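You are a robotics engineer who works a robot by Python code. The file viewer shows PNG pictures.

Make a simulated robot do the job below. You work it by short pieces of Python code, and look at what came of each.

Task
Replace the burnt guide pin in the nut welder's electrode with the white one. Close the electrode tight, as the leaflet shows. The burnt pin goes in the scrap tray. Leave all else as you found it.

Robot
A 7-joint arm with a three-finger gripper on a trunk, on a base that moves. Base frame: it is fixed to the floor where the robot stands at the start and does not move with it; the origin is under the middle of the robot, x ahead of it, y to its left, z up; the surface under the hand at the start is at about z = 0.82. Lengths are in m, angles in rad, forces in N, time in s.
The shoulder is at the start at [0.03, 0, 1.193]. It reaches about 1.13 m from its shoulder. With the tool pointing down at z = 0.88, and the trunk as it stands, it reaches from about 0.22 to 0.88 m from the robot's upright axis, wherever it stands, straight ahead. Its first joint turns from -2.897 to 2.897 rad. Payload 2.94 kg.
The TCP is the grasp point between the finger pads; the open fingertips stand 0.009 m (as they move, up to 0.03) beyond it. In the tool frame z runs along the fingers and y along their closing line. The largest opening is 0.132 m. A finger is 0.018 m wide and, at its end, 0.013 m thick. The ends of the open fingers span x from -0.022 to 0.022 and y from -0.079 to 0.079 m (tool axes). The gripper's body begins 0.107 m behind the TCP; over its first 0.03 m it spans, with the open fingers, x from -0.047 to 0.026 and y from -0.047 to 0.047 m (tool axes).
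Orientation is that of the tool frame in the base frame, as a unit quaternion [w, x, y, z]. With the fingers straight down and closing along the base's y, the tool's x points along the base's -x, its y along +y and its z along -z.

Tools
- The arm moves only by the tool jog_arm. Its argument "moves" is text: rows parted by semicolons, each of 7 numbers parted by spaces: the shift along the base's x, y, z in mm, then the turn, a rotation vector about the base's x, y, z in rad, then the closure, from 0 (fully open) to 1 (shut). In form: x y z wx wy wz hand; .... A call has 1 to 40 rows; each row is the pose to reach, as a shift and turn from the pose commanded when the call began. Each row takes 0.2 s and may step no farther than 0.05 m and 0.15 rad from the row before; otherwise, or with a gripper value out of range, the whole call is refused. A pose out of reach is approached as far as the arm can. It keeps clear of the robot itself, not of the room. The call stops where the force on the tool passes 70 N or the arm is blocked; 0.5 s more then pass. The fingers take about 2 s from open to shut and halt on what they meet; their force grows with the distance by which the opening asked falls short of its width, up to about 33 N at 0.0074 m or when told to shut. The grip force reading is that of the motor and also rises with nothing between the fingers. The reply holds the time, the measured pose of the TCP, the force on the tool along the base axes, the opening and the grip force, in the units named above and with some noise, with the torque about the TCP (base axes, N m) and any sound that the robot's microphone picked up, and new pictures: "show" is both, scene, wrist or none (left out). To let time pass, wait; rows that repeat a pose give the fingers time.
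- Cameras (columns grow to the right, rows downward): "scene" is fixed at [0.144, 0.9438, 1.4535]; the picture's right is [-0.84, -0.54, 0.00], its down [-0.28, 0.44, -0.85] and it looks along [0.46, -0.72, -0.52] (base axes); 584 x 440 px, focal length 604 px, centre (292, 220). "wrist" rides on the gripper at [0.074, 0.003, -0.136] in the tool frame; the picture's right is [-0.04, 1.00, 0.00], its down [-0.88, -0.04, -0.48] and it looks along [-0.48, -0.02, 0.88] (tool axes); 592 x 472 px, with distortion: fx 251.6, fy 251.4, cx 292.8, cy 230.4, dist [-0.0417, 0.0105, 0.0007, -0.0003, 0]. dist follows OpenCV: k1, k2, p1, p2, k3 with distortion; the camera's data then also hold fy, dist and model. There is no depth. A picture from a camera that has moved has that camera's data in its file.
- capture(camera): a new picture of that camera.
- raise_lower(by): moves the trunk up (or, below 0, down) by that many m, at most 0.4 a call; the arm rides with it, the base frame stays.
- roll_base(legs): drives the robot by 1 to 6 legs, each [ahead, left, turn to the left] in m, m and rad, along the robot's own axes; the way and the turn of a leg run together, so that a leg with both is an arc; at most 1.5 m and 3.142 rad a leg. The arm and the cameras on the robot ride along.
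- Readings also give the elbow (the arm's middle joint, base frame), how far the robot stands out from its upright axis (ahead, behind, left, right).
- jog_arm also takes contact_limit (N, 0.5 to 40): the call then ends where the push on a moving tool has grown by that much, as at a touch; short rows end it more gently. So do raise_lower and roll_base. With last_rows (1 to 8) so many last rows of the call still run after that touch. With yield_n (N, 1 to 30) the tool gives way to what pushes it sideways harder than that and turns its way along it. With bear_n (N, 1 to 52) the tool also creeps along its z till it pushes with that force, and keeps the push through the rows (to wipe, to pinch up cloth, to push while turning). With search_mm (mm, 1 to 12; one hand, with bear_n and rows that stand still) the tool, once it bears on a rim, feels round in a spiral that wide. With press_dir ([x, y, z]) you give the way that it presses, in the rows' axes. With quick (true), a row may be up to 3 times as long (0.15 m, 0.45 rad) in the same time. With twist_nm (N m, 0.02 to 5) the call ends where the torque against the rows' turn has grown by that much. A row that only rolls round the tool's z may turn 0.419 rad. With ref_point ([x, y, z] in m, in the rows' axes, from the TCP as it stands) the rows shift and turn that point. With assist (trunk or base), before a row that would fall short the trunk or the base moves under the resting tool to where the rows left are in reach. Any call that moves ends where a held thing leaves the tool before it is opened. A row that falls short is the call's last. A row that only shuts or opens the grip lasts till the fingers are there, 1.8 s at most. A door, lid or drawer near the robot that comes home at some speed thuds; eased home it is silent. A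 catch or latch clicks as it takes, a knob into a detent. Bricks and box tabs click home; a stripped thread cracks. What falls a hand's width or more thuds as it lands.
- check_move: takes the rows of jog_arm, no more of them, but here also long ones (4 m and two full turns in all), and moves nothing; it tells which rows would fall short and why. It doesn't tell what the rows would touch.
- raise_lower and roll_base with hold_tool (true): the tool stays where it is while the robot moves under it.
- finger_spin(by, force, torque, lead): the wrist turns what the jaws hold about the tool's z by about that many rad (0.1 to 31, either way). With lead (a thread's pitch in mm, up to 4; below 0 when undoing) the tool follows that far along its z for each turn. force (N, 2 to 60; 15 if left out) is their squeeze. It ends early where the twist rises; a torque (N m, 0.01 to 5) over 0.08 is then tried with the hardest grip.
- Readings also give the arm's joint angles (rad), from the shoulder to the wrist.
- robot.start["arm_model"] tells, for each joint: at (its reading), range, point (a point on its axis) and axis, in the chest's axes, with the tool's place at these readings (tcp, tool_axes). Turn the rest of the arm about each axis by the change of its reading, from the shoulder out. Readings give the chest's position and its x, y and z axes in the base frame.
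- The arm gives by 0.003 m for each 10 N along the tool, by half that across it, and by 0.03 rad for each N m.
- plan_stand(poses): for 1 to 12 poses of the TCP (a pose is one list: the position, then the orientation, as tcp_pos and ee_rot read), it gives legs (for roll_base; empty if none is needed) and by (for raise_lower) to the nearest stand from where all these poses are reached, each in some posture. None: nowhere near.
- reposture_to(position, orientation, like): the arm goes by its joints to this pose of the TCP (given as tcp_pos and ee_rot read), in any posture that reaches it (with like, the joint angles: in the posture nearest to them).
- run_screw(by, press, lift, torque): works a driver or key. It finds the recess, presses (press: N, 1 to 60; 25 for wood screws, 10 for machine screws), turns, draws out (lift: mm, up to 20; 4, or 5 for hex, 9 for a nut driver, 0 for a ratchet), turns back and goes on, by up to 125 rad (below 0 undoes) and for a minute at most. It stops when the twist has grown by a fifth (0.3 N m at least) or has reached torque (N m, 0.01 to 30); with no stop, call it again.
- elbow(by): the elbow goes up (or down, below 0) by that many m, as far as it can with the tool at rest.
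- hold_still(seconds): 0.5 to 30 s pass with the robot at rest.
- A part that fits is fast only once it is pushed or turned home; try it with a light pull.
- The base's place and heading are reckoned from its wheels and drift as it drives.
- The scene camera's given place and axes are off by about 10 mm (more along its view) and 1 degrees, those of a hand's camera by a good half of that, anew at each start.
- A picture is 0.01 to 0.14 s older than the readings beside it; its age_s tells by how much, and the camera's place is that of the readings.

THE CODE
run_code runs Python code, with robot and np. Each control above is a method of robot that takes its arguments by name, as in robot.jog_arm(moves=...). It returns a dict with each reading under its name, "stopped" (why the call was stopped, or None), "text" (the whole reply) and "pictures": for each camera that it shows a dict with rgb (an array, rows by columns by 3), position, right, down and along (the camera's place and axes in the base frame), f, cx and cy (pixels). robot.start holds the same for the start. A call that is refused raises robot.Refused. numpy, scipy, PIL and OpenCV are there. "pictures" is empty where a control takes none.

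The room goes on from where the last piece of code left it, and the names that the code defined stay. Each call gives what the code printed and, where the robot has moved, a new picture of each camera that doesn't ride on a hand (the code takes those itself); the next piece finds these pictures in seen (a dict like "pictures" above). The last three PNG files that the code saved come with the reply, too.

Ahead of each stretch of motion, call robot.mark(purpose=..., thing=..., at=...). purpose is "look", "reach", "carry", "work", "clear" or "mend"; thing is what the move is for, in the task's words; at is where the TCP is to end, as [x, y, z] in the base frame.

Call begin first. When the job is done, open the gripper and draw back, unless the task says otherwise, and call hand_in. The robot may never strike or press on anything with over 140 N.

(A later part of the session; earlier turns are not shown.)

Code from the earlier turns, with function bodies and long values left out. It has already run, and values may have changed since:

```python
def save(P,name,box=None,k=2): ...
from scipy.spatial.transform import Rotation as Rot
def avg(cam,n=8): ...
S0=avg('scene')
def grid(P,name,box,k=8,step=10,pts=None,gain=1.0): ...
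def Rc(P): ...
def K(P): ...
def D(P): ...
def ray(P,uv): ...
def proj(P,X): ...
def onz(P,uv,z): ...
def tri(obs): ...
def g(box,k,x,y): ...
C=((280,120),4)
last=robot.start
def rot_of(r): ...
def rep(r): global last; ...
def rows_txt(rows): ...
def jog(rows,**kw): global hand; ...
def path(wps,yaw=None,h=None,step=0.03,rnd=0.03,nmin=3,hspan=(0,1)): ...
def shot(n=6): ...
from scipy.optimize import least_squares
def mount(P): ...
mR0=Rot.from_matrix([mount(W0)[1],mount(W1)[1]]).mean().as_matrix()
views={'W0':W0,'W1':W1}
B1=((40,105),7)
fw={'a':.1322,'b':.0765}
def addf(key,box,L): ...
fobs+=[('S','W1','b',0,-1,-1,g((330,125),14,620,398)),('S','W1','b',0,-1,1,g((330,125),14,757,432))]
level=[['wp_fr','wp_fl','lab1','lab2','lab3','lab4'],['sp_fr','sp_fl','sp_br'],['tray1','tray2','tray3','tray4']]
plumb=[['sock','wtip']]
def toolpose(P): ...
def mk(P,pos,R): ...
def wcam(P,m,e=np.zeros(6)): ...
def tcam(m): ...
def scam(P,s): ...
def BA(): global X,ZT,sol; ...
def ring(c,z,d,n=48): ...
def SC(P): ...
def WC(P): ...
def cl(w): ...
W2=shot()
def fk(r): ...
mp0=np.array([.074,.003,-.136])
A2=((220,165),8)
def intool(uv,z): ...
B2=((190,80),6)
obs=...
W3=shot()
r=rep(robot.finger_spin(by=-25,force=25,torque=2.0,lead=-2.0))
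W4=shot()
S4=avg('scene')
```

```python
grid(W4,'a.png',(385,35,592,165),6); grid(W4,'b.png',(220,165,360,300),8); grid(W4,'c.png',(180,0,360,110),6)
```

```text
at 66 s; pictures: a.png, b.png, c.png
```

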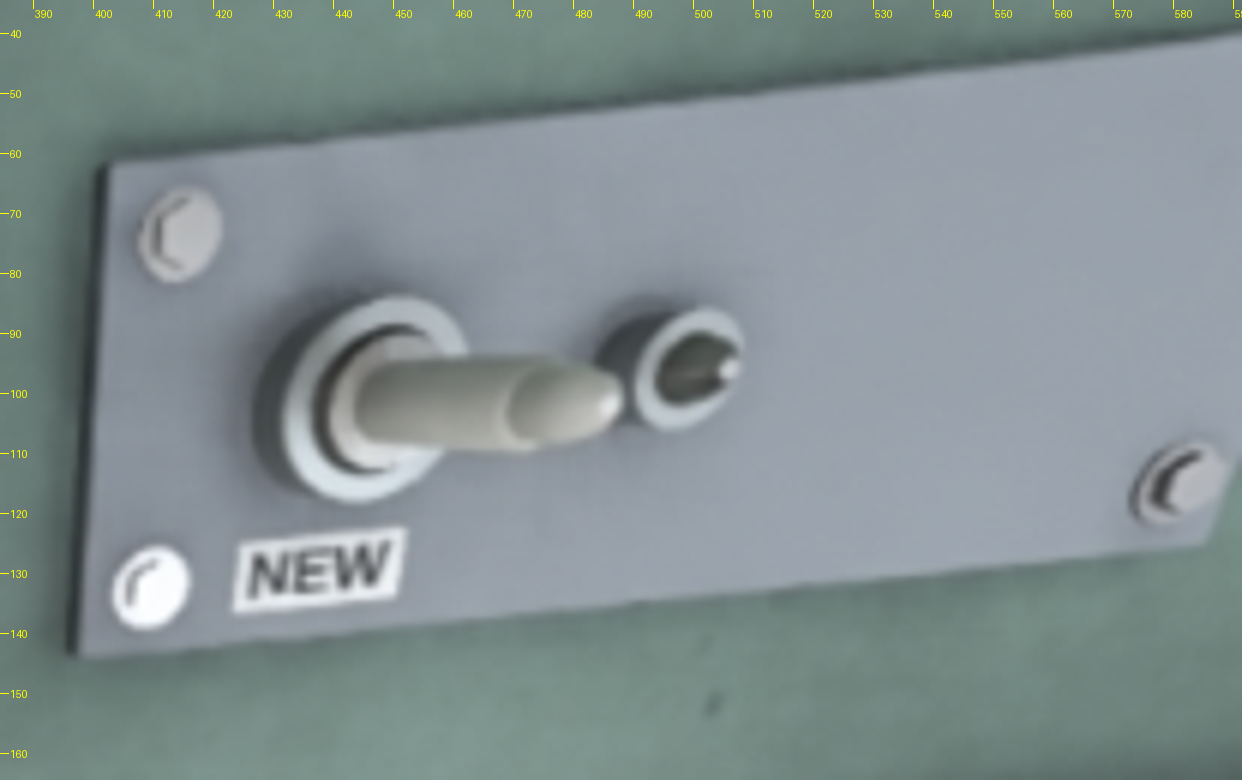

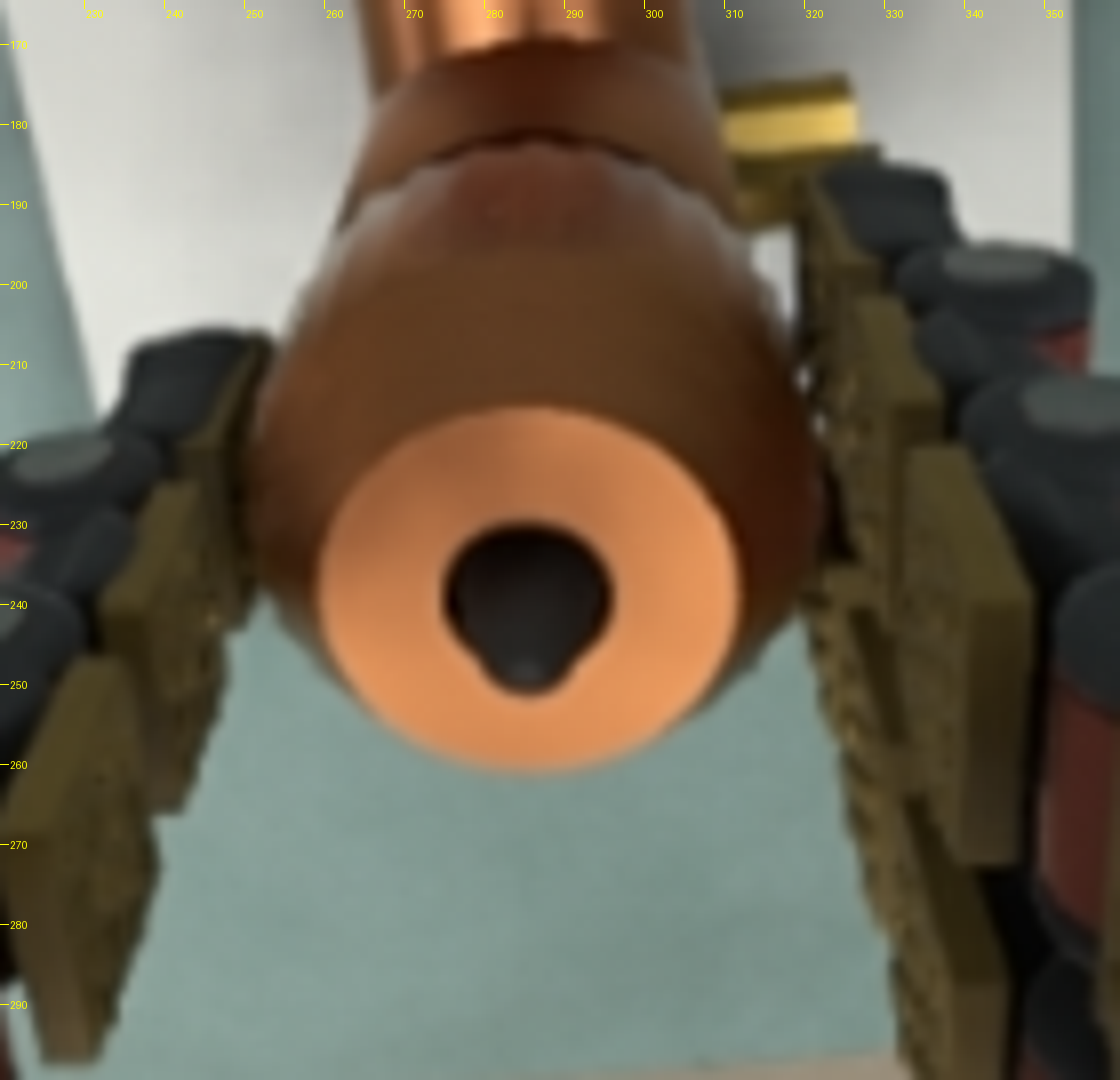

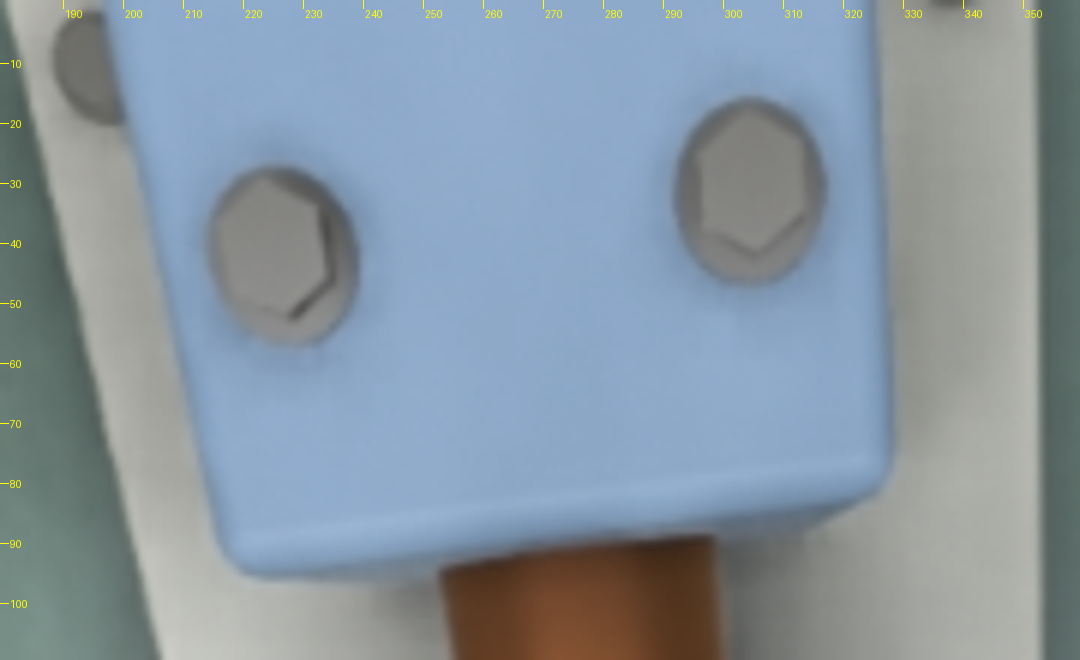

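```python
def toolpose(P):
    R=Rc(P)@mR0.T; t=P['position']-R@mp0
    return (t+P['tcp'])/2,Rot.from_matrix([R,P['R']]).mean().as_matrix()
def BA(show=None):
    global sol,X,ZT
    names=sorted({o[1] for o in obs}); vn=list(views); fk_=list(fw)
    X0=[tri([((S0 if o[0]=='S' else views[o[0]]),o[2]) for o in obs if o[1]==n])[0] if n not in X else X[n] for n in names]
    x0=np.r_[np.zeros(12),np.zeros(6*len(vn)),np.ravel(X0),[.02]*len(fk_),[0]*len(fk_),.009,.013]
    def un(x):
        i=12;E=dict(zip(vn,x[i:i+6*len(vn)].reshape(-1,6)));i+=6*len(vn)
        X=dict(zip(names,x[i:i+3*len(names)].reshape(-1,3)));i+=3*len(names)
        zt=dict(zip(fk_,x[i:]));i+=len(fk_);dw=dict(zip(fk_,x[i:]))
        return x[:6],x[6:12],E,X,zt,dw,x[-2],x[-1]
    TP={v:toolpose(views[v]) for v in vn}
    def res(x):
        s,m,E,X,zt,dw,hw,fx0=un(x); Rm=Rot.from_rotvec(m[3:]).as_matrix()@mR0
        tp={v:(TP[v][0]+E[v][:3],Rot.from_rotvec(E[v][3:]).as_matrix()@TP[v][1]) for v in vn}
        cams={v:mk(views[v],tp[v][0]+tp[v][1]@(mp0+m[:3]),tp[v][1]@Rm) for v in vn};cams['S']=scam(S0,s);T=tcam(m)
        r=[s[:3]/.01,s[3:]/.015,m[:3]/.005,m[3:]/.01,[(zt['a']-.009)/.0005,(hw-.009)/.001,(fx0-.013)/.0005],np.array(list(dw.values()))/.001]
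        for v in vn: r+=[E[v][:3]/.0005,E[v][3:]/.0015]
        for v in cams:
            oo=[o for o in obs if o[0]==v]
            if oo: r.append(((proj(cams[v],[X[o[1]] for o in oo])-[o[2] for o in oo])/np.array([o[3] for o in oo])[:,None]).ravel())
        for c,v,k,fx,sd,cs,uv in fobs:
            p=np.array([fx*fx0+cs*hw,sd*(fw[k]+dw[k])/2,zt[k]])
            if c=='W': r.append((proj(T,p)[0]-uv)/.5)
            else:
                t,R=tp[v]; r.append((proj(cams['S'],t+R@p)[0]-uv)/.4)
        for L in level:
            z=np.array([X[n][2] for n in L]); r.append((z-z.mean())/.0003)
        for L in plumb:
            z=np.array([X[n][:2] for n in L]); r.append((z-z.mean(0)).ravel()/.0003)
        return np.concatenate(r)
    o=least_squares(res,x0,x_scale=.001,loss='soft_l1',f_scale=2,max_nfev=25)
    s,m,E,X,ZT,dw,hw,fx0=un(o.x); sol=(s,m,E)
    sd=un(np.sqrt(np.diag(np.linalg.inv(o.jac.T@o.jac))))
    print('cost',o.cost,len(o.fun)-len(x0),'s',s,'m',m,'sd',sd[1]);print({k:round(float(v),4) for k,v in ZT.items()},{k:round(float(v),4) for k,v in dw.items()},hw,fx0)
    for n in (show or names): print(n,X[n],sd[3][n])
    for v in vn: print(v,TP[v][0]+E[v][:3],E[v])
views['W4']=W4; A4=((385,35),6)
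obs+=[('W4',n,g(*A4,*p),sg) for n,p,sg in [('sp_fl',(79,658),.5),('sp_fr',(1206,545),.7),('sp_bl',(110,163),.5),('speck',(713,705),.6),('wtip',(617,403),1),('peg',(733,369),.8),('sock',(388,402),1),('pegS',(690,369),.5),('sockT',(377,399),.5)]]
obs+=[('W1','sp_bl',g(*B1,1113,679),.5),('W1','pegS',g(*B1,637,425),.6),('W0','pegS',g(*C,337,263),.6),('W1','sockT',g(*B1,896,478),.8),
('W4','bolt1',g((180,0),6,751,180),.5),('W4','bolt2',g((180,0),6,272,245),.5)]
plumb=[['sock','wtip','sockT'],['peg','pegS']]; level[1].append('sp_bl')
BA()
print('cap in tool',intool(g(*A2,529,592),-.005))
capoff=dict(last)
robot.mark(purpose='carry',thing='electrode cap',at=[.5045,.1365,1.04])
jog([[0,0,z,0,0,0,1] for z in (3,9,18,30,44,56,64,67)])
W5=shot(); S5=avg('scene')
grid(S5,'a.png',(330,135,410,245),10,gain=1.4); grid(W5,'b.png',(220,135,360,280),7)
```

```text
cost 22.870065301705353 143 s [ 0.0066 -0.0043 -0.0014 -0.004   0.0152 -0.0013] m [ 0.0015  0.0052 -0.0034  0.0014  0.0169  0.0031] sd [0.0007 0.0003 0.0008 0.0015 0.0027 0.0016]
{'a': 0.009, 'b': 0.0277, 'c': 0.0293} {'a': 0.0002, 'b': 0.0007, 'c': 0.001} 0.008741296594329193 0.012981208585988523
bolt1 [0.6088 0.0832 0.9208] [0.0007 0.0006 0.0019]
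bolt2 [0.6216 0.1319 0.9213] [0.0007 0.0005 0.0017]
capTop [0.504  0.1369 0.969 ] [0.0005 0.0004 0.0011]
lab1 [0.4445 0.1056 0.8308] [0.0005 0.0005 0.0013]
lab2 [0.4672 0.1932 0.8307] [0.0006 0.0006 0.0013]
lab3 [0.4832 0.1894 0.8308] [0.0006 0.0006 0.0013]
lab4 [0.4601 0.1015 0.8308] [0.0005 0.0005 0.0013]
peg [ 0.5055 -0.0916  0.8454] [0.0007 0.0008 0.0016]
pegS [ 0.5056 -0.0916  0.8365] [0.0006 0.0008 0.0014]
sock [ 0.5191 -0.041   0.8402] [0.0006 0.0009 0.002 ]
sockT [ 0.5191 -0.041   0.8363] [0.0006 0.0009 0.0019]
sp_bl [ 0.5682 -0.0095  0.8242] [0.0006 0.0007 0.0013]
sp_br [ 0.5155 -0.2128  0.8242] [0.001  0.0013 0.0013]
sp_fl [0.4915 0.0104 0.8241] [0.0005 0.0005 0.0013]
sp_fr [ 0.4383 -0.192   0.8242] [0.0008 0.0009 0.0013]
speck [ 0.4369 -0.1094  0.8174] [0.0007 0.0008 0.0014]
tray1 [ 0.2644 -0.2109  0.8469] [0.0016 0.0019 0.0021]
tray2 [ 0.3666 -0.238   0.8469] [0.0018 0.0021 0.0021]
tray3 [ 0.4018 -0.107   0.8469] [0.0018 0.0021 0.0021]
tray4 [ 0.2986 -0.0795  0.8469] [0.0015 0.0019 0.0021]
wp_fl [0.4655 0.2245 0.8307] [0.0005 0.0006 0.0013]
wp_fr [0.4271 0.0796 0.8306] [0.0005 0.0005 0.0013]
wtip [ 0.5191 -0.041   0.8944] [0.0006 0.0009 0.0014]
W0 [ 0.4516 -0.2101  1.0989] [-0.0002  0.0002 -0.     -0.     -0.0002  0.0007]
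W1 [0.5105 0.1359 1.051 ] [ 0.0003 -0.0002  0.0003 -0.0004  0.0001 -0.0004]
W2 [0.5026 0.1357 0.967 ] [-0.0001  0.0001  0.      0.0003  0.0003 -0.0001]
W4 [0.5046 0.1362 0.975 ] [-0.0001 -0.     -0.0003  0.0003 -0.0001  0.0006]
cap in tool [ 0.0003  0.0001 -0.005 ]
t 68.3 p [0.5049, 0.1361, 1.0435] rv [0.003 0.009 2.82 ] F [0.6, 0.8, -3.7] M [-0.02, 0.0, -0.01] w 0.0469 ff 32.5 j7 -2.532 stop None
at 68 s; pictures: scene, a.png, b.png
```

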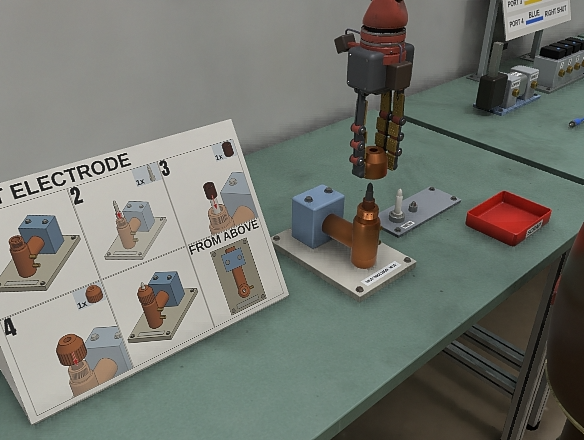

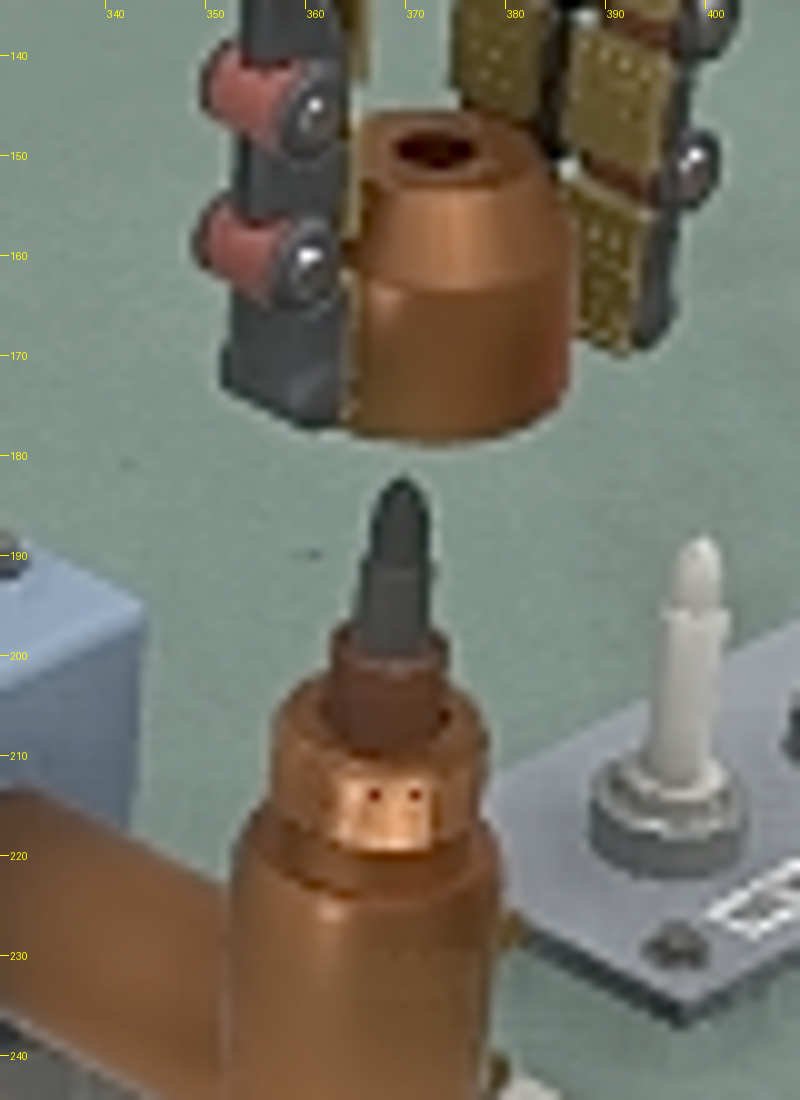

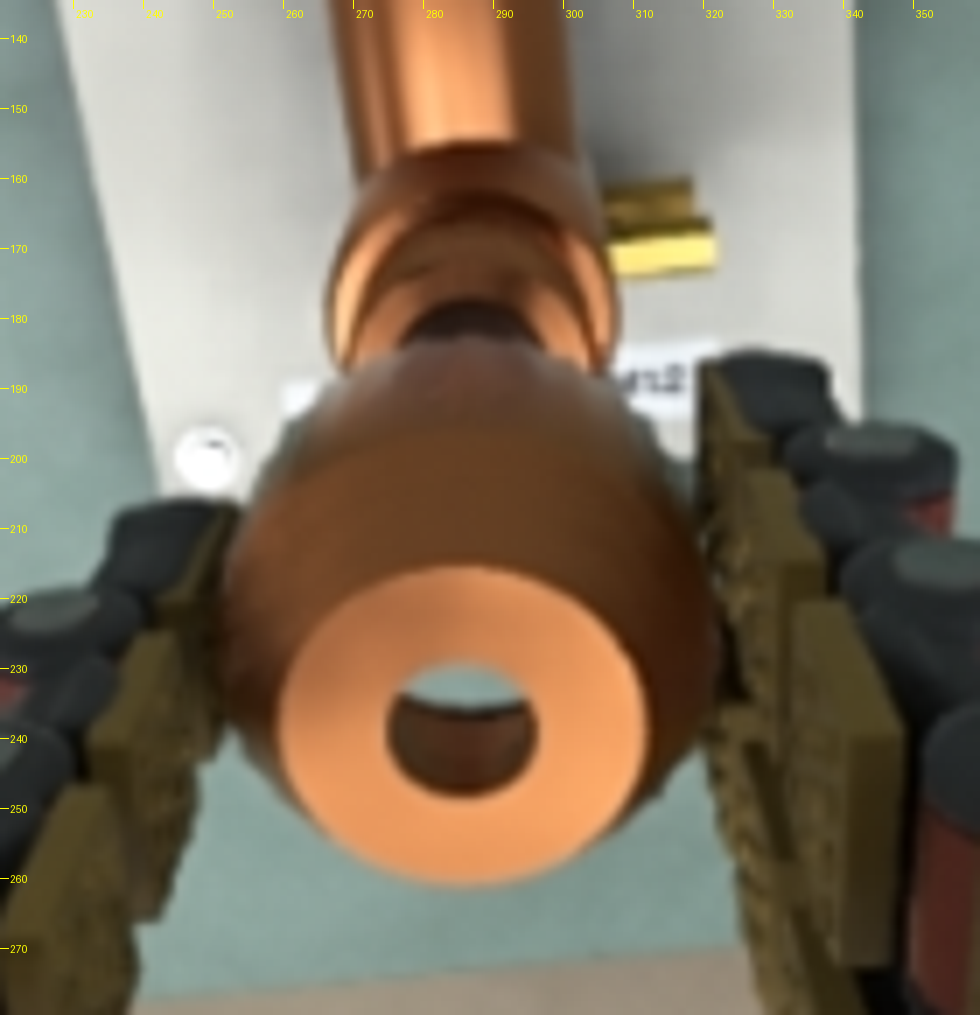

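```python
YAW=1.8
CP=np.array([.488,-.158])
print(toolpose(W5))
robot.mark(purpose='carry',thing='electrode cap',at=[*CP,0.859])
jog(path([[.502,.08,1.043],[*CP,0.95],[*CP,0.866]],yaw=YAW,step=0.04,rnd=.05))
r=jog([[0,0,-z,0,0,0,1] for z in (2,4,5.5,7,8,9,10,11,12)],contact_limit=3)
print(r['text'])
W6=shot(); S6=avg('scene'); print(toolpose(W6))
save(W6,'a.png')
E0=X['capTop'][:2].copy()
rs=np.vstack([ring(E0,z,d,24) for z,d in [(.973,.0128),(.9595,.019),(.9445,.035),(.927,.044)]])
grid(S6,'b.png',(345,175,395,230),18,gain=1.5,pts=proj(SC(S6),rs))
```

```text
(array([0.5045, 0.1361, 1.0426]), array([[ 0.9485, -0.3166, -0.0039],
       [-0.3167, -0.9485, -0.0064],
       [-0.0017,  0.0073, -1.    ]]))
t 72.4 p [0.4883, -0.1584, 0.867] rv [0.005 0.007 1.805] F [-0.5, -0.8, -2.6] M [0.02, -0.01, 0.0] w 0.0469 ff 32.7 j7 -2.133 stop None
t 74.0 p [0.4862, -0.1579, 0.861] rv [0.005 0.005 1.805] F [0.6, 0.0, -2.9] M [0.02, -0.01, 0.0] w 0.0469 ff 32.1 j7 -2.135 stop stopped in row 5: the force on the tool changed by as much as was asked; the commanded pose now lies on the row's line, as far along as the tool got
time_s: 74.0
tcp_pos: [0.4862, -0.1579, 0.861]
ee_rot: [0.002, 0.785, -0.62, -0.002]
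contact_force: [0.6, 0.0, -2.9]
moment: [0.02, -0.01, 0.0]
grip_width: 0.0469
finger_force: 32.1
joint angles: [0.333, 0.279, 0.728, 1.714, -0.002, 0.422, -2.135]
elbow: [0.2876, -0.0879, 1.4938]
joints allow a turn about the tool's z of: [5.061, -0.873]
trunk travel left (down, up): [-0.257, 0.283]
robot x, y, heading: [-0.0014, -0.0007, -0.004]
stands out: [0.55, 0.27, 0.273, 0.27]
chest position: [0.0065, -0.0002, 1.1921]
chest axes: [[1.0, 0.0, -0.0046], [0.0, 1.0, 0.0005], [0.0046, -0.0005, 1.0]]
stopped in row 5: the force on the tool changed by as much as was asked; the commanded pose now lies on the row's line, as far along as the tool got
(array([ 0.4869, -0.1573,  0.861 ]), array([[ 0.2301, -0.9732, -0.0052],
       [-0.9732, -0.2301, -0.0011],
       [-0.0001,  0.0054, -1.    ]]))
at 74 s; pictures: scene, a.png, b.png
```

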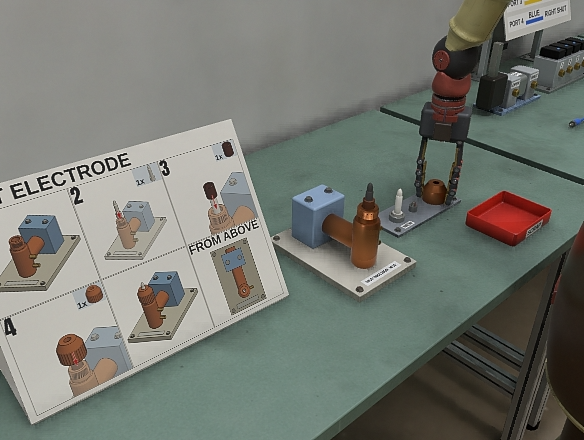

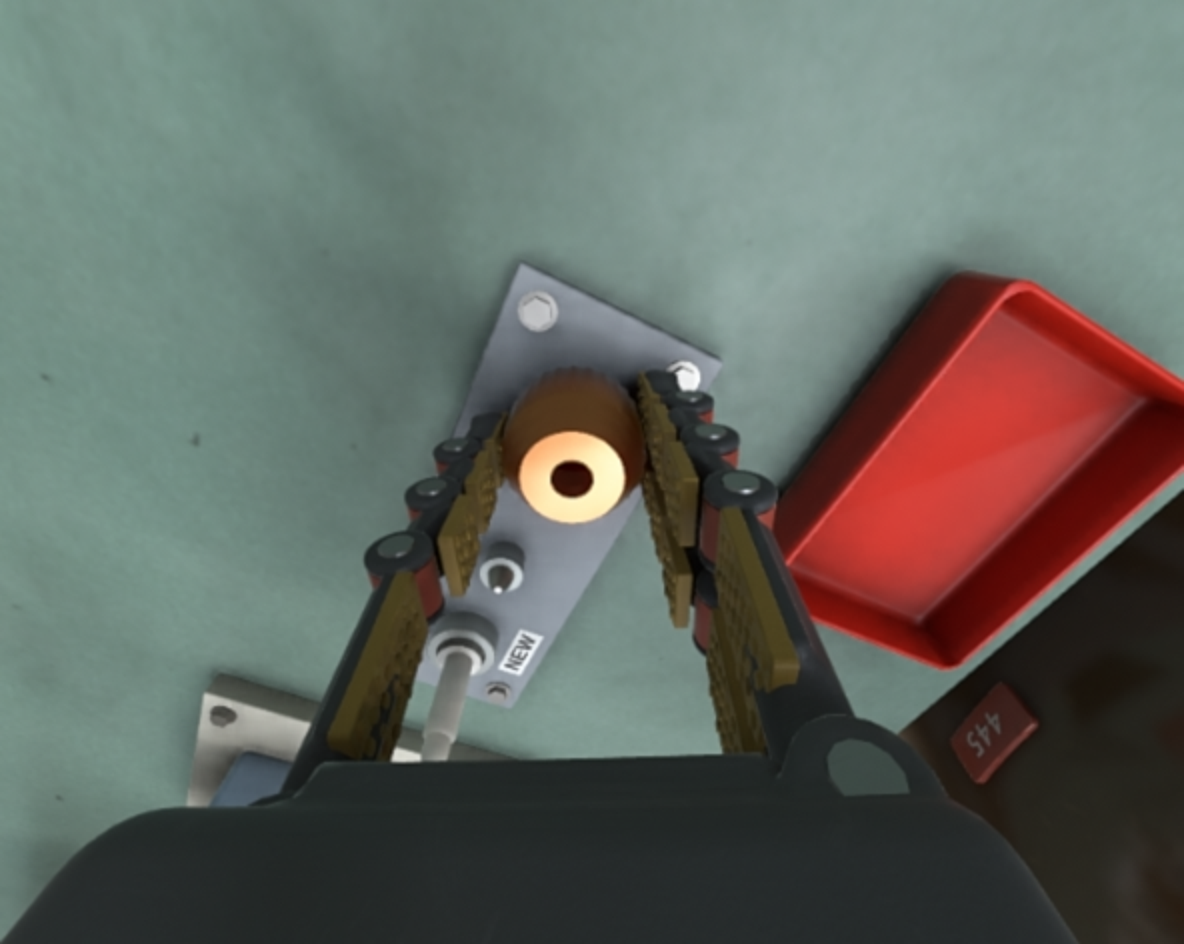

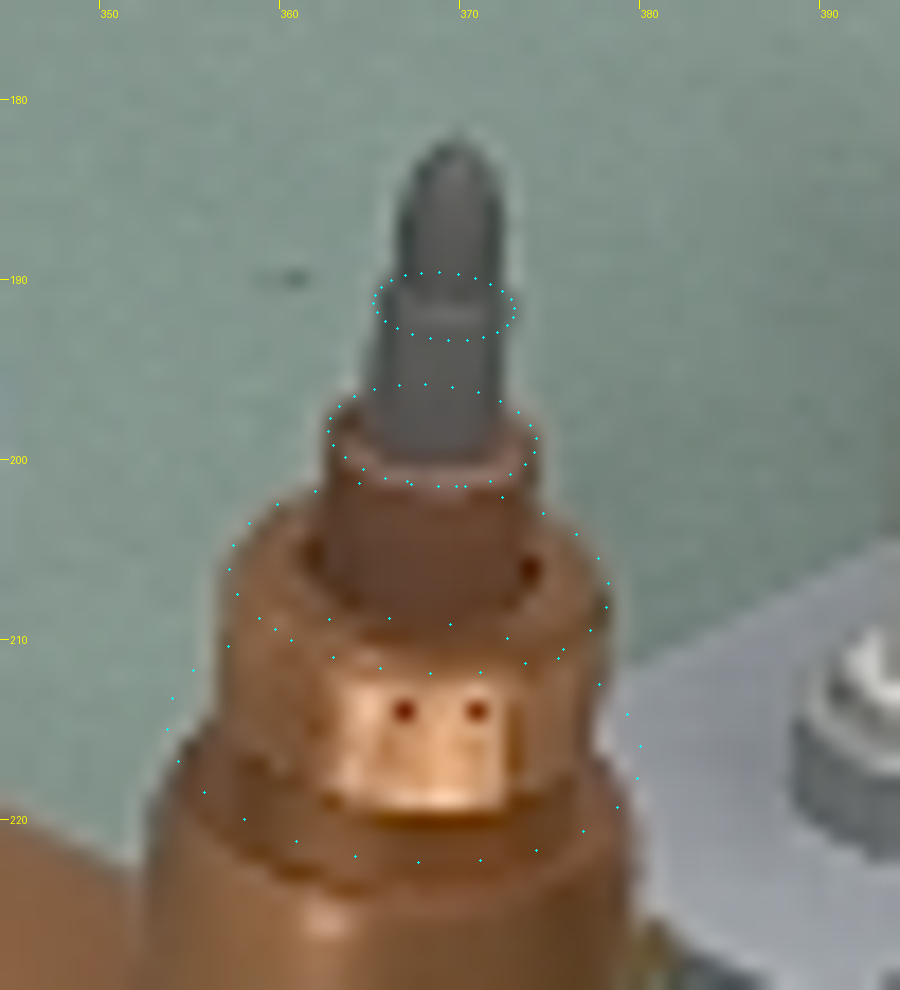

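```python
robot.mark(purpose='clear',thing='electrode cap',at=[.487,-.1575,0.93])
r=jog([[0,0,-1,0,0,0,1],[0,0,-1,0,0,0,1],[0,0,-1,0,0,0,cl(.062)]])
W7=shot(); print(toolpose(W7)[0]); CAPREST=toolpose(W7)[0]
robot.mark(purpose='reach',thing='sleeve on the burnt pin',at=[*E0,0.977])
jog(path([[.487,-.1575,0.99],[.501,.08,1.045],[*E0,1.045],[*E0,1.005]],yaw=YAW,h=cl(.036),step=0.04,rnd=.04,hspan=(.3,.7)))
W8=shot(); S8=avg('scene'); print(toolpose(W8))
grid(W7,'a.png',(200,120,370,385),4); grid(W8,'b.png',(245,160,330,250),12,gain=1.4,pts=proj(WC(W8),rs)); grid(S8,'c.png',(335,150,405,230),13,gain=1.5)
```

```text
t 75.2 p [0.4893, -0.1577, 0.8603] rv [ 0.005 -0.     1.799] F [0.5, -0.5, -0.6] M [-0.01, -0.02, 0.04] w 0.0624 ff 0.0 j7 -2.135 stop None
[ 0.4885 -0.1573  0.8607]
t 79.8 p [0.5001, 0.1387, 1.0039] rv [-0.005 -0.002  1.799] F [-0.1, -0.5, 0.7] M [-0.02, -0.05, 0.01] w 0.0361 ff 0.1 j7 -1.517 stop None
(array([0.5002, 0.1383, 1.0045]), array([[ 0.2265, -0.974 ,  0.0033],
       [-0.974 , -0.2265, -0.0009],
       [ 0.0016, -0.003 , -1.    ]]))
at 80 s; pictures: scene, a.png, b.png, c.png
```

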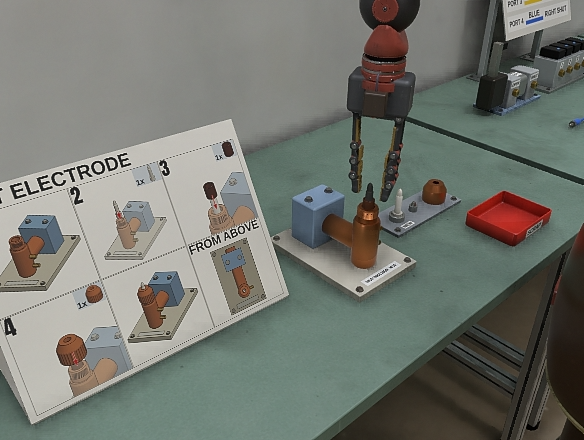

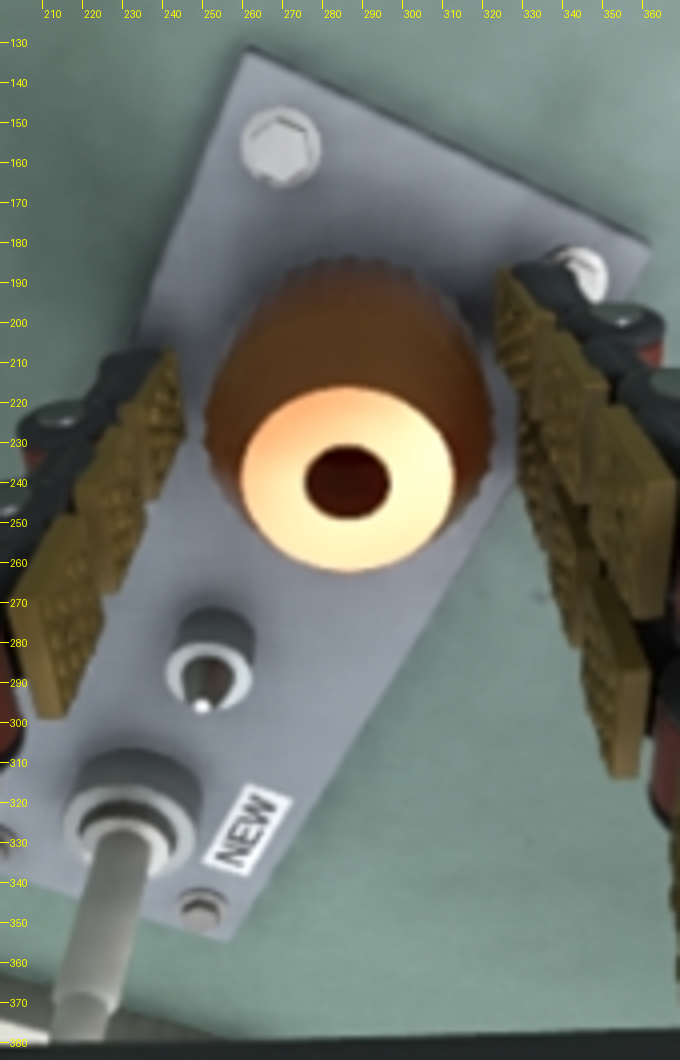

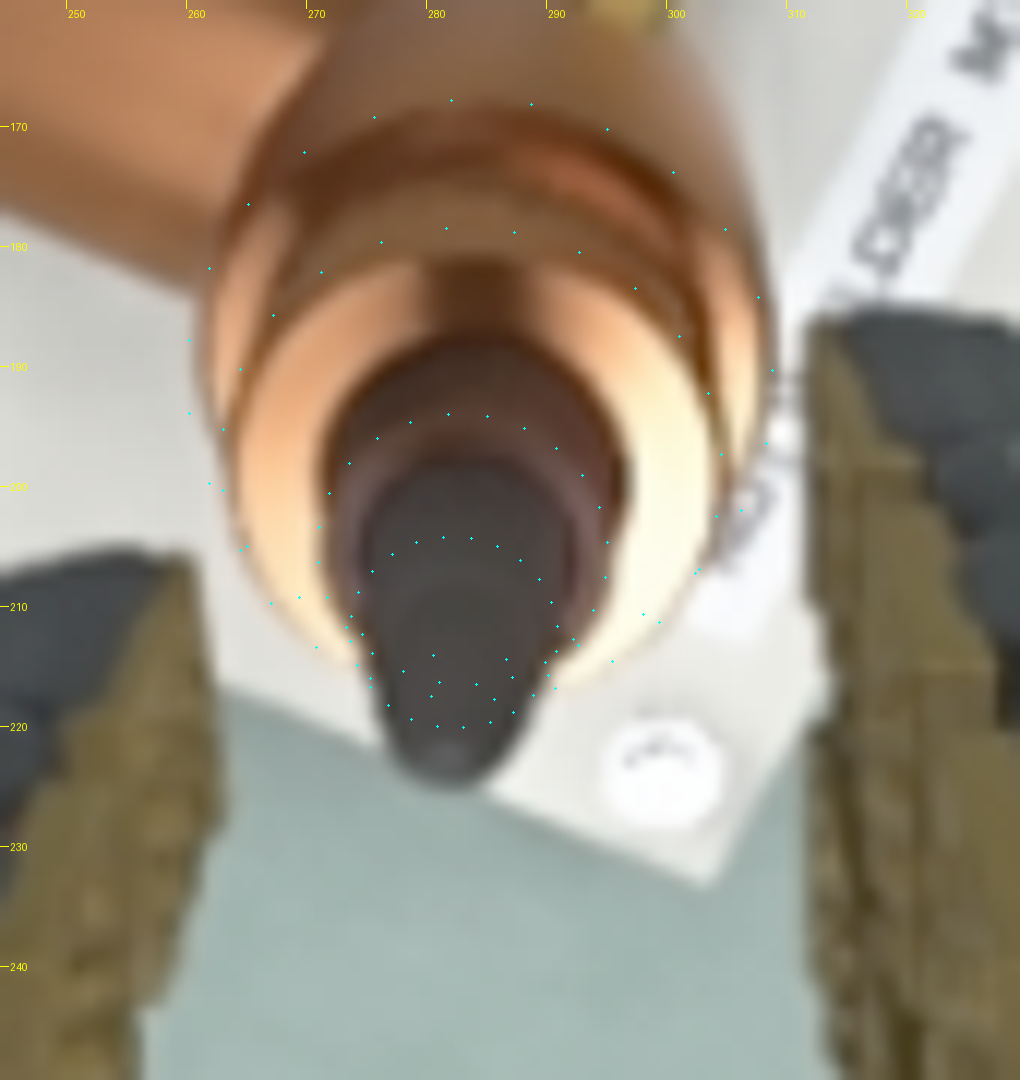

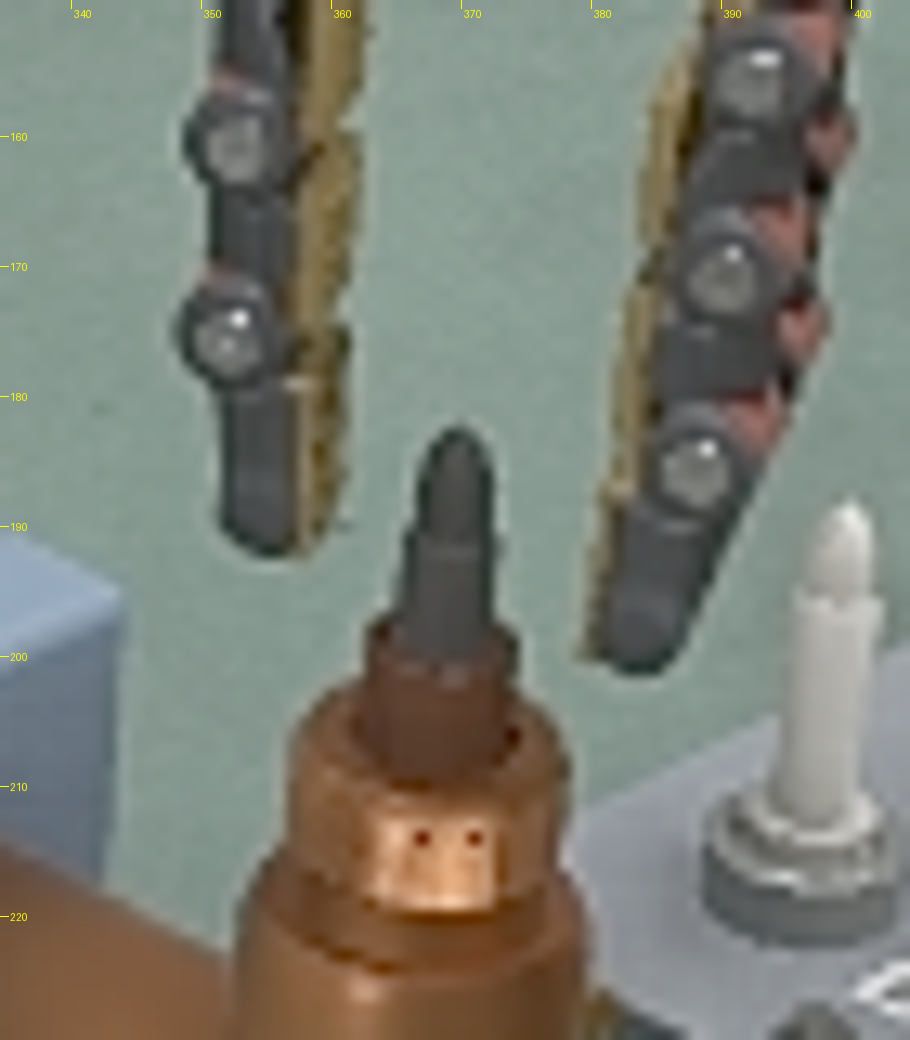

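```python
views['W7']=W7;views['W8']=W8; A7=((200,120),4);B8=((245,160),12)
obs+=[('W7',n,g(*A7,*p),sg) for n,p,sg in [('sp_br',(246,46),.6),('sp_fr',(652,245),.6),('sp_fl',(228,941),.6),('pegS',(209,676),.5),('peg',(202,708),.7),('sockT',(130,829),.7),('sock',(125,846),.8)]]
obs+=[('W8','wp_fl',g(*B8,712,892),.5),('W8','neck',g(*B8,474,480),.5),('S','neck',(367.6,205.6),.6),('W8','slv',g(*B8,468,547),.8),('S','slv',(368.5,198.6),.5)]
plumb.append(['capTop','neck'])
fw['d']=.0361; addf('d',B8,[(195,555),(228,815),(806,320),(806,600),None,None])
fobs+=[('S','W8','d',0,-1,-1,g((335,150),13,317,560)),('S','W8','d',-1,1,-1,g((335,150),13,578,660))]
BA(['capTop','neck','slv','peg','pegS','sock','sockT','wtip','sp_fl'])
def tpose(v): t,R=toolpose(views[v]);e=sol[2][v];return t+e[:3],Rot.from_rotvec(e[3:]).as_matrix()@R
print(X['neck']-tpose('W8')[0],X['slv']-tpose('W8')[0])
```

```text
cost 27.96061455521529 176 s [ 0.0074 -0.0073 -0.0009 -0.0029  0.0164 -0.0005] m [ 0.0012  0.005  -0.0031  0.0004  0.0178  0.0025] sd [0.0006 0.0003 0.0008 0.0013 0.0021 0.0014]
{'a': 0.009, 'b': 0.0277, 'c': 0.0293, 'd': 0.0298} {'a': -0.0001, 'b': 0.0005, 'c': 0.0009, 'd': 0.0004} 0.008730525742518147 0.012952523834853628
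capTop [0.5039 0.1369 0.9695] [0.0004 0.0003 0.0009]
neck [0.5039 0.1368 0.9465] [0.0004 0.0004 0.0012]
slv [0.504  0.1364 0.9599] [0.0006 0.0007 0.0011]
peg [ 0.5057 -0.0905  0.847 ] [0.0005 0.0005 0.001 ]
pegS [ 0.5058 -0.0906  0.8377] [0.0004 0.0005 0.001 ]
sock [ 0.5191 -0.0405  0.8411] [0.0005 0.0005 0.0012]
sockT [ 0.5191 -0.0407  0.8365] [0.0004 0.0005 0.0011]
wtip [ 0.5191 -0.0406  0.8948] [0.0005 0.0006 0.0012]
sp_fl [0.4916 0.0108 0.8246] [0.0004 0.0005 0.001 ]
W0 [ 0.4519 -0.2099  1.0989] [ 0.      0.0004  0.      0.0004 -0.0008  0.0008]
W1 [0.5105 0.1359 1.0512] [ 0.0004 -0.0003  0.0004 -0.0006 -0.     -0.0002]
W2 [0.5027 0.1357 0.9671] [-0.      0.0001  0.0002  0.0003  0.0005  0.    ]
W4 [0.5045 0.1363 0.9749] [-0.0002  0.0001 -0.0004  0.0005 -0.      0.0005]
W7 [ 0.4882 -0.1576  0.8605] [-0.0003 -0.0002 -0.0001 -0.0005  0.0002 -0.0001]
W8 [0.5003 0.1384 1.0043] [ 0.0001  0.     -0.0002 -0.0001 -0.0003 -0.0001]
[ 0.0036 -0.0016 -0.0578] [ 0.0037 -0.002  -0.0444]
at 80 s; pictures: none, as the robot has not moved
```

```python
def cur():
    P=robot.capture(camera='wrist')['pictures']['wrist']; P['tcp']=np.array(last['tcp_pos']); P['R']=rot_of(last).as_matrix(); return toolpose(P)
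def path2(wps,start=None,**kw):
    global last
    t,R=start if start is not None else cur(); keep=last
    q=Rot.from_matrix(R).as_quat(); last=dict(keep,tcp_pos=t,ee_rot=[q[3],*q[:3]])
    try: return path(wps,**kw)
    finally: last=keep
E0=np.array([.5039,.1368]); TY=np.array([-np.sin(YAW),np.cos(YAW)]); TX=np.array([-np.cos(YAW),-np.sin(YAW)])
e=E0-TY*.0004
jog(path2([[*e,.992],[*e,.978]],start=tpose('W8'),yaw=YAW,h=cl(.029),step=.01))
W9=shot(); S9=avg('scene'); print(toolpose(W9))
rs=np.vstack([ring(E0,z,d,24) for z,d in [(.96,.019),(.9465,.033)]])
grid(W9,'b.png',(245,170,330,260),12,gain=1.6,pts=proj(WC(W9),rs)); grid(S9,'c.png',(335,150,405,230),13,gain=1.5)
```

```text
t 81.3 p [0.5059, 0.1362, 0.9788] rv [-0.     0.002  1.799] F [0.2, -0.5, -0.4] M [-0.07, -0.02, -0.02] w 0.0289 ff 0.1 j7 -1.524 stop None
(array([0.5055, 0.1354, 0.9788]), array([[ 0.2262, -0.9741, -0.0018],
       [-0.9741, -0.2262, -0.002 ],
       [ 0.0016,  0.0022, -1.    ]]))
at 81 s; pictures: scene, b.png, c.png
```

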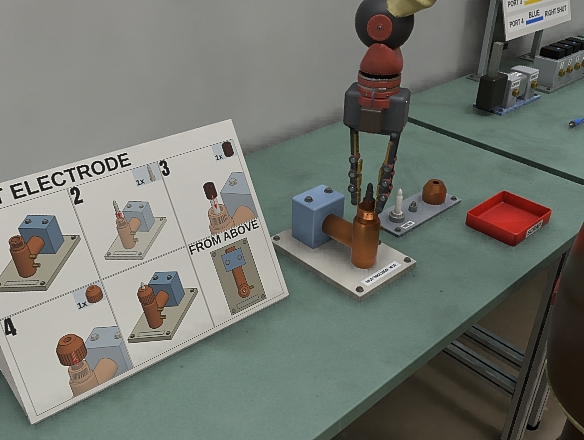

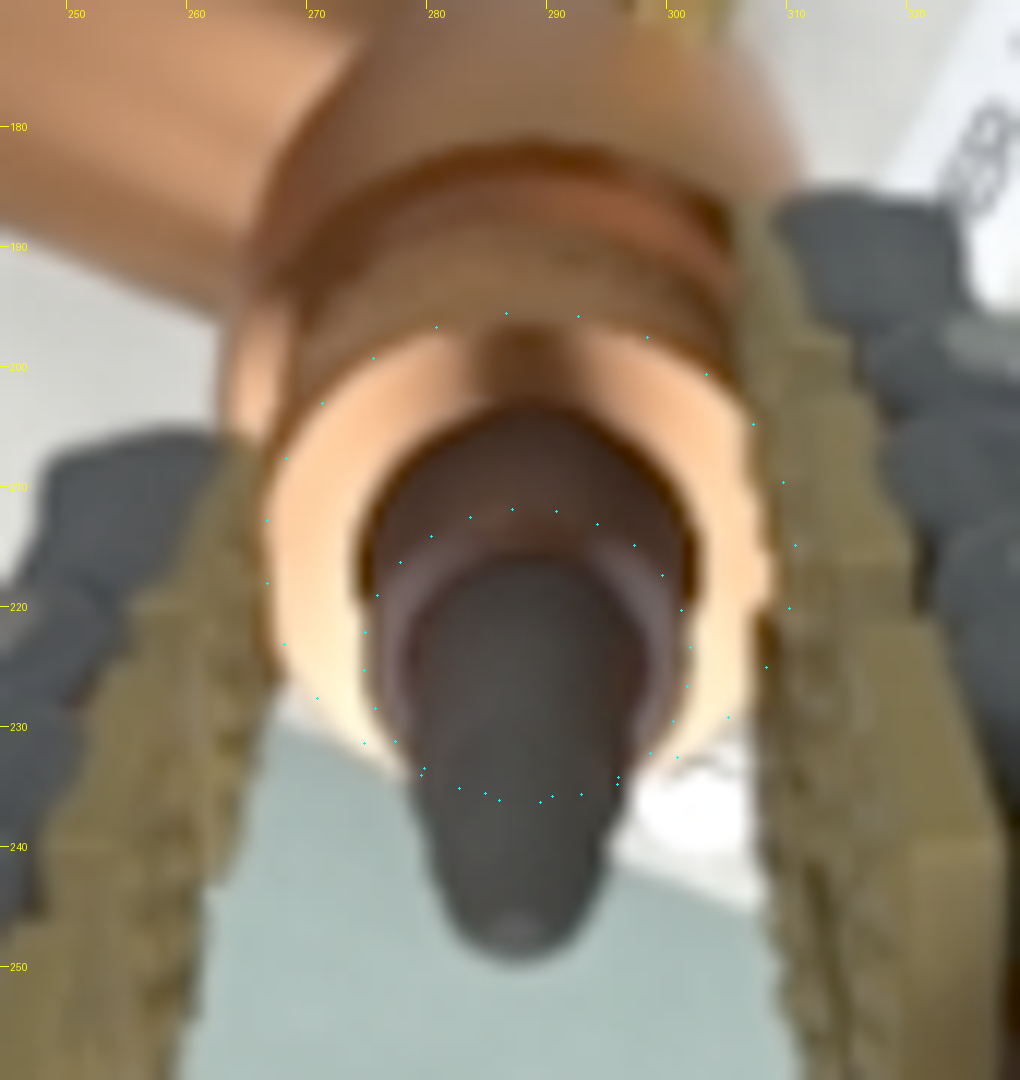

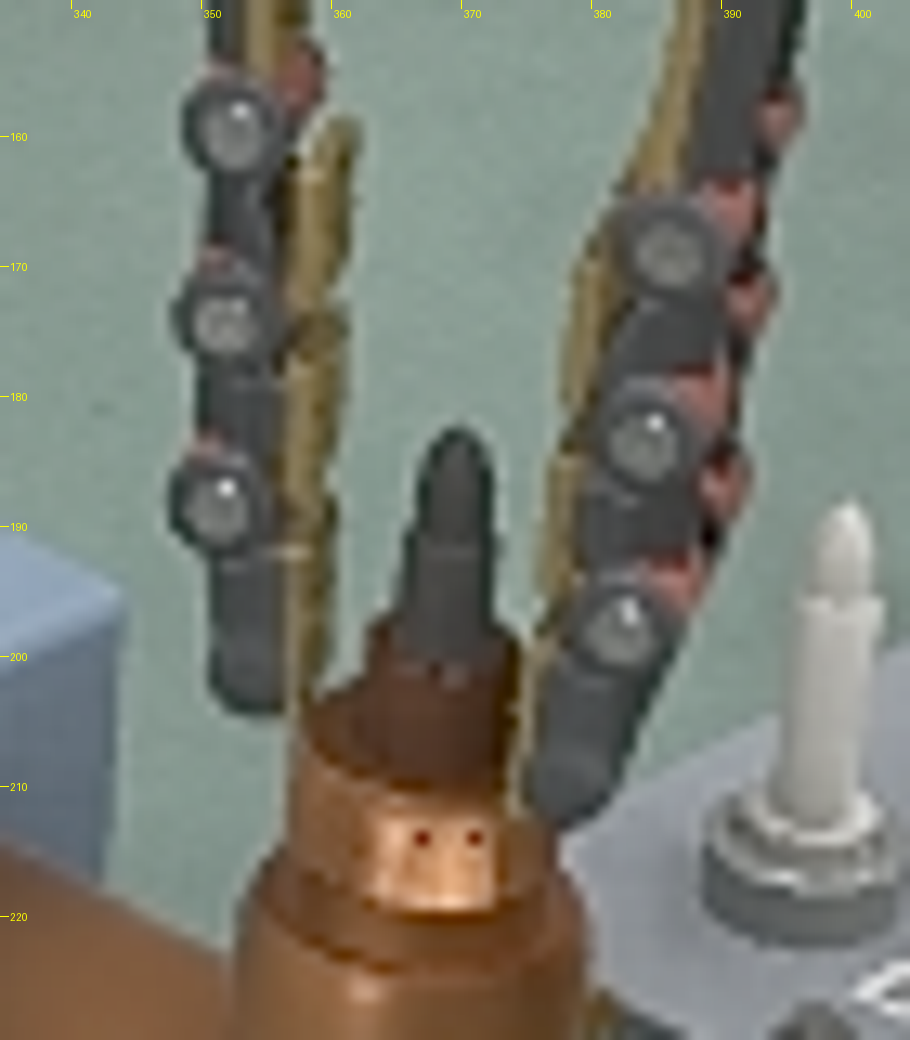

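```python
c=cl(.0135)
r=jog([[-1,1.3,-.8,0,0,0,cl(.025)],[-1,1.3,-.8,0,0,0,c],[-1,1.3,-.8,0,0,0,c],[-1,1.3,-.8,0,0,0,c]]); print(r.get('mean force'))
W10=shot(); print(toolpose(W10)); SLV_IN=toolpose(W10)[0]
grid(W10,'b.png',(245,170,330,260),12,gain=1.6,pts=proj(WC(W10),rs))
```

```text
t 82.7 p [0.5038, 0.138, 0.9764] rv [-0.     0.005  1.799] F [-0.3, 0.0, 0.2] M [0.0, 0.0, -0.02] w 0.0185 ff 19.1 j7 -1.517 stop None
[0.04, -0.06, 0.17]
(array([0.5042, 0.1383, 0.9774]), array([[ 0.2264, -0.974 , -0.0037],
       [-0.974 , -0.2264, -0.0032],
       [ 0.0023,  0.0043, -1.    ]]))
at 83 s; pictures: scene, b.png
```

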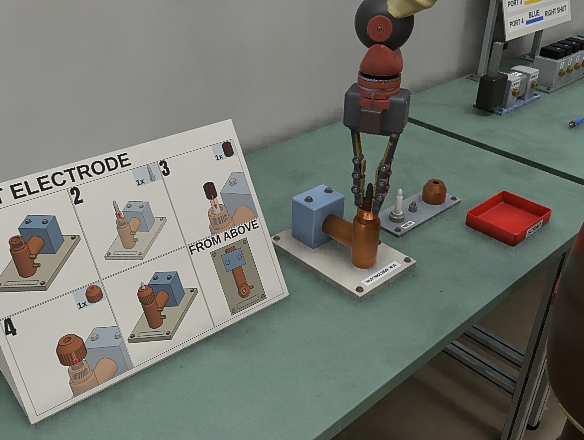

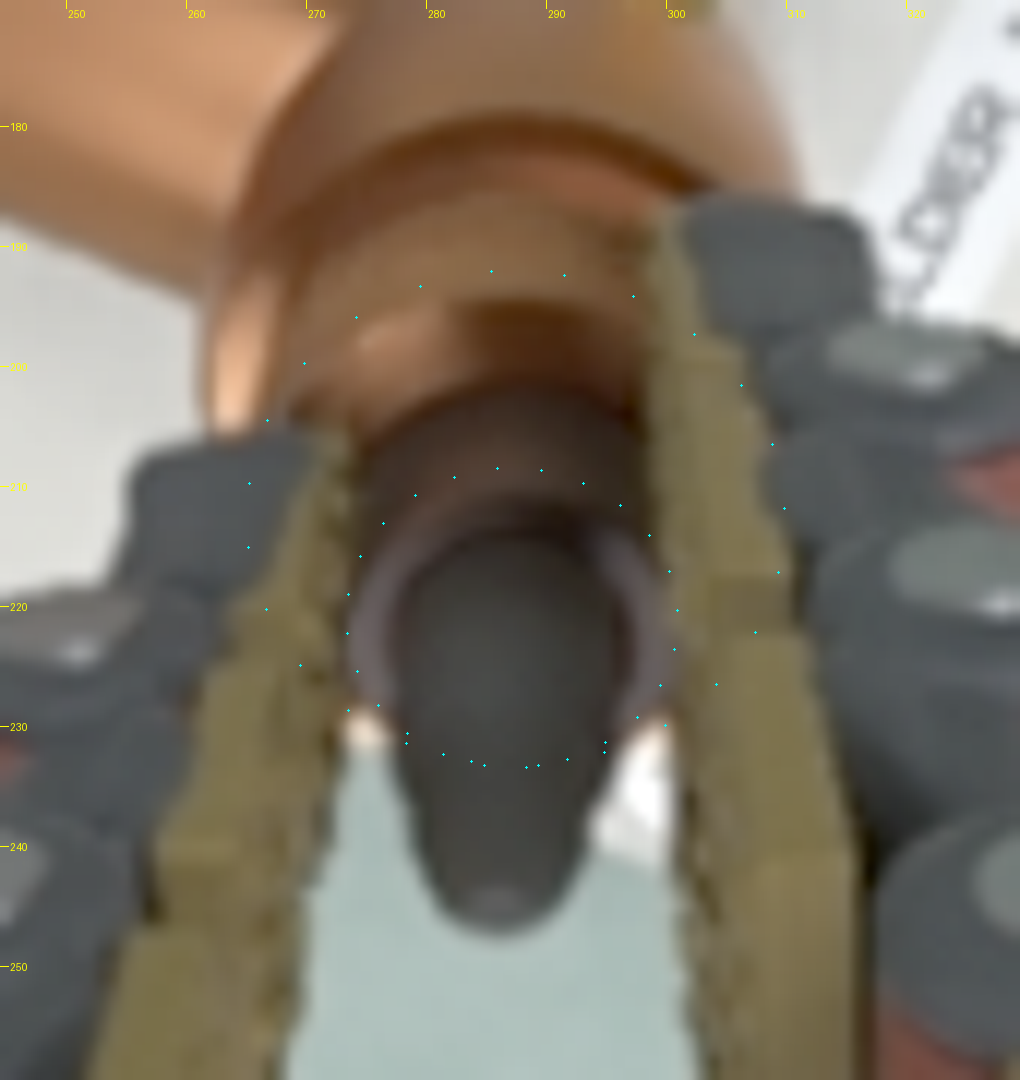

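```python
robot.mark(purpose='carry',thing='sleeve',at=[.5042,.1375,1.045])
jog([[0,0,z,0,0,0,c] for z in (2,6,12,20,30,42,54,63,67)])
W11=shot(); S11=avg('scene'); print(toolpose(W11))
grid(W11,'b.png',(245,160,330,250),12,gain=1.6); grid(S11,'c.png',(335,140,405,220),13,gain=1.5)
```

```text
t 84.9 p [0.5069, 0.1358, 1.0444] rv [-0.     0.005  1.799] F [0.3, 0.0, 0.3] M [-0.01, 0.0, -0.03] w 0.0185 ff 18.2 j7 -1.517 stop None
(array([0.5067, 0.137 , 1.0447]), array([[ 0.2254, -0.9743, -0.0027],
       [-0.9743, -0.2254, -0.0035],
       [ 0.0028,  0.0034, -1.    ]]))
at 85 s; pictures: scene, b.png, c.png
```

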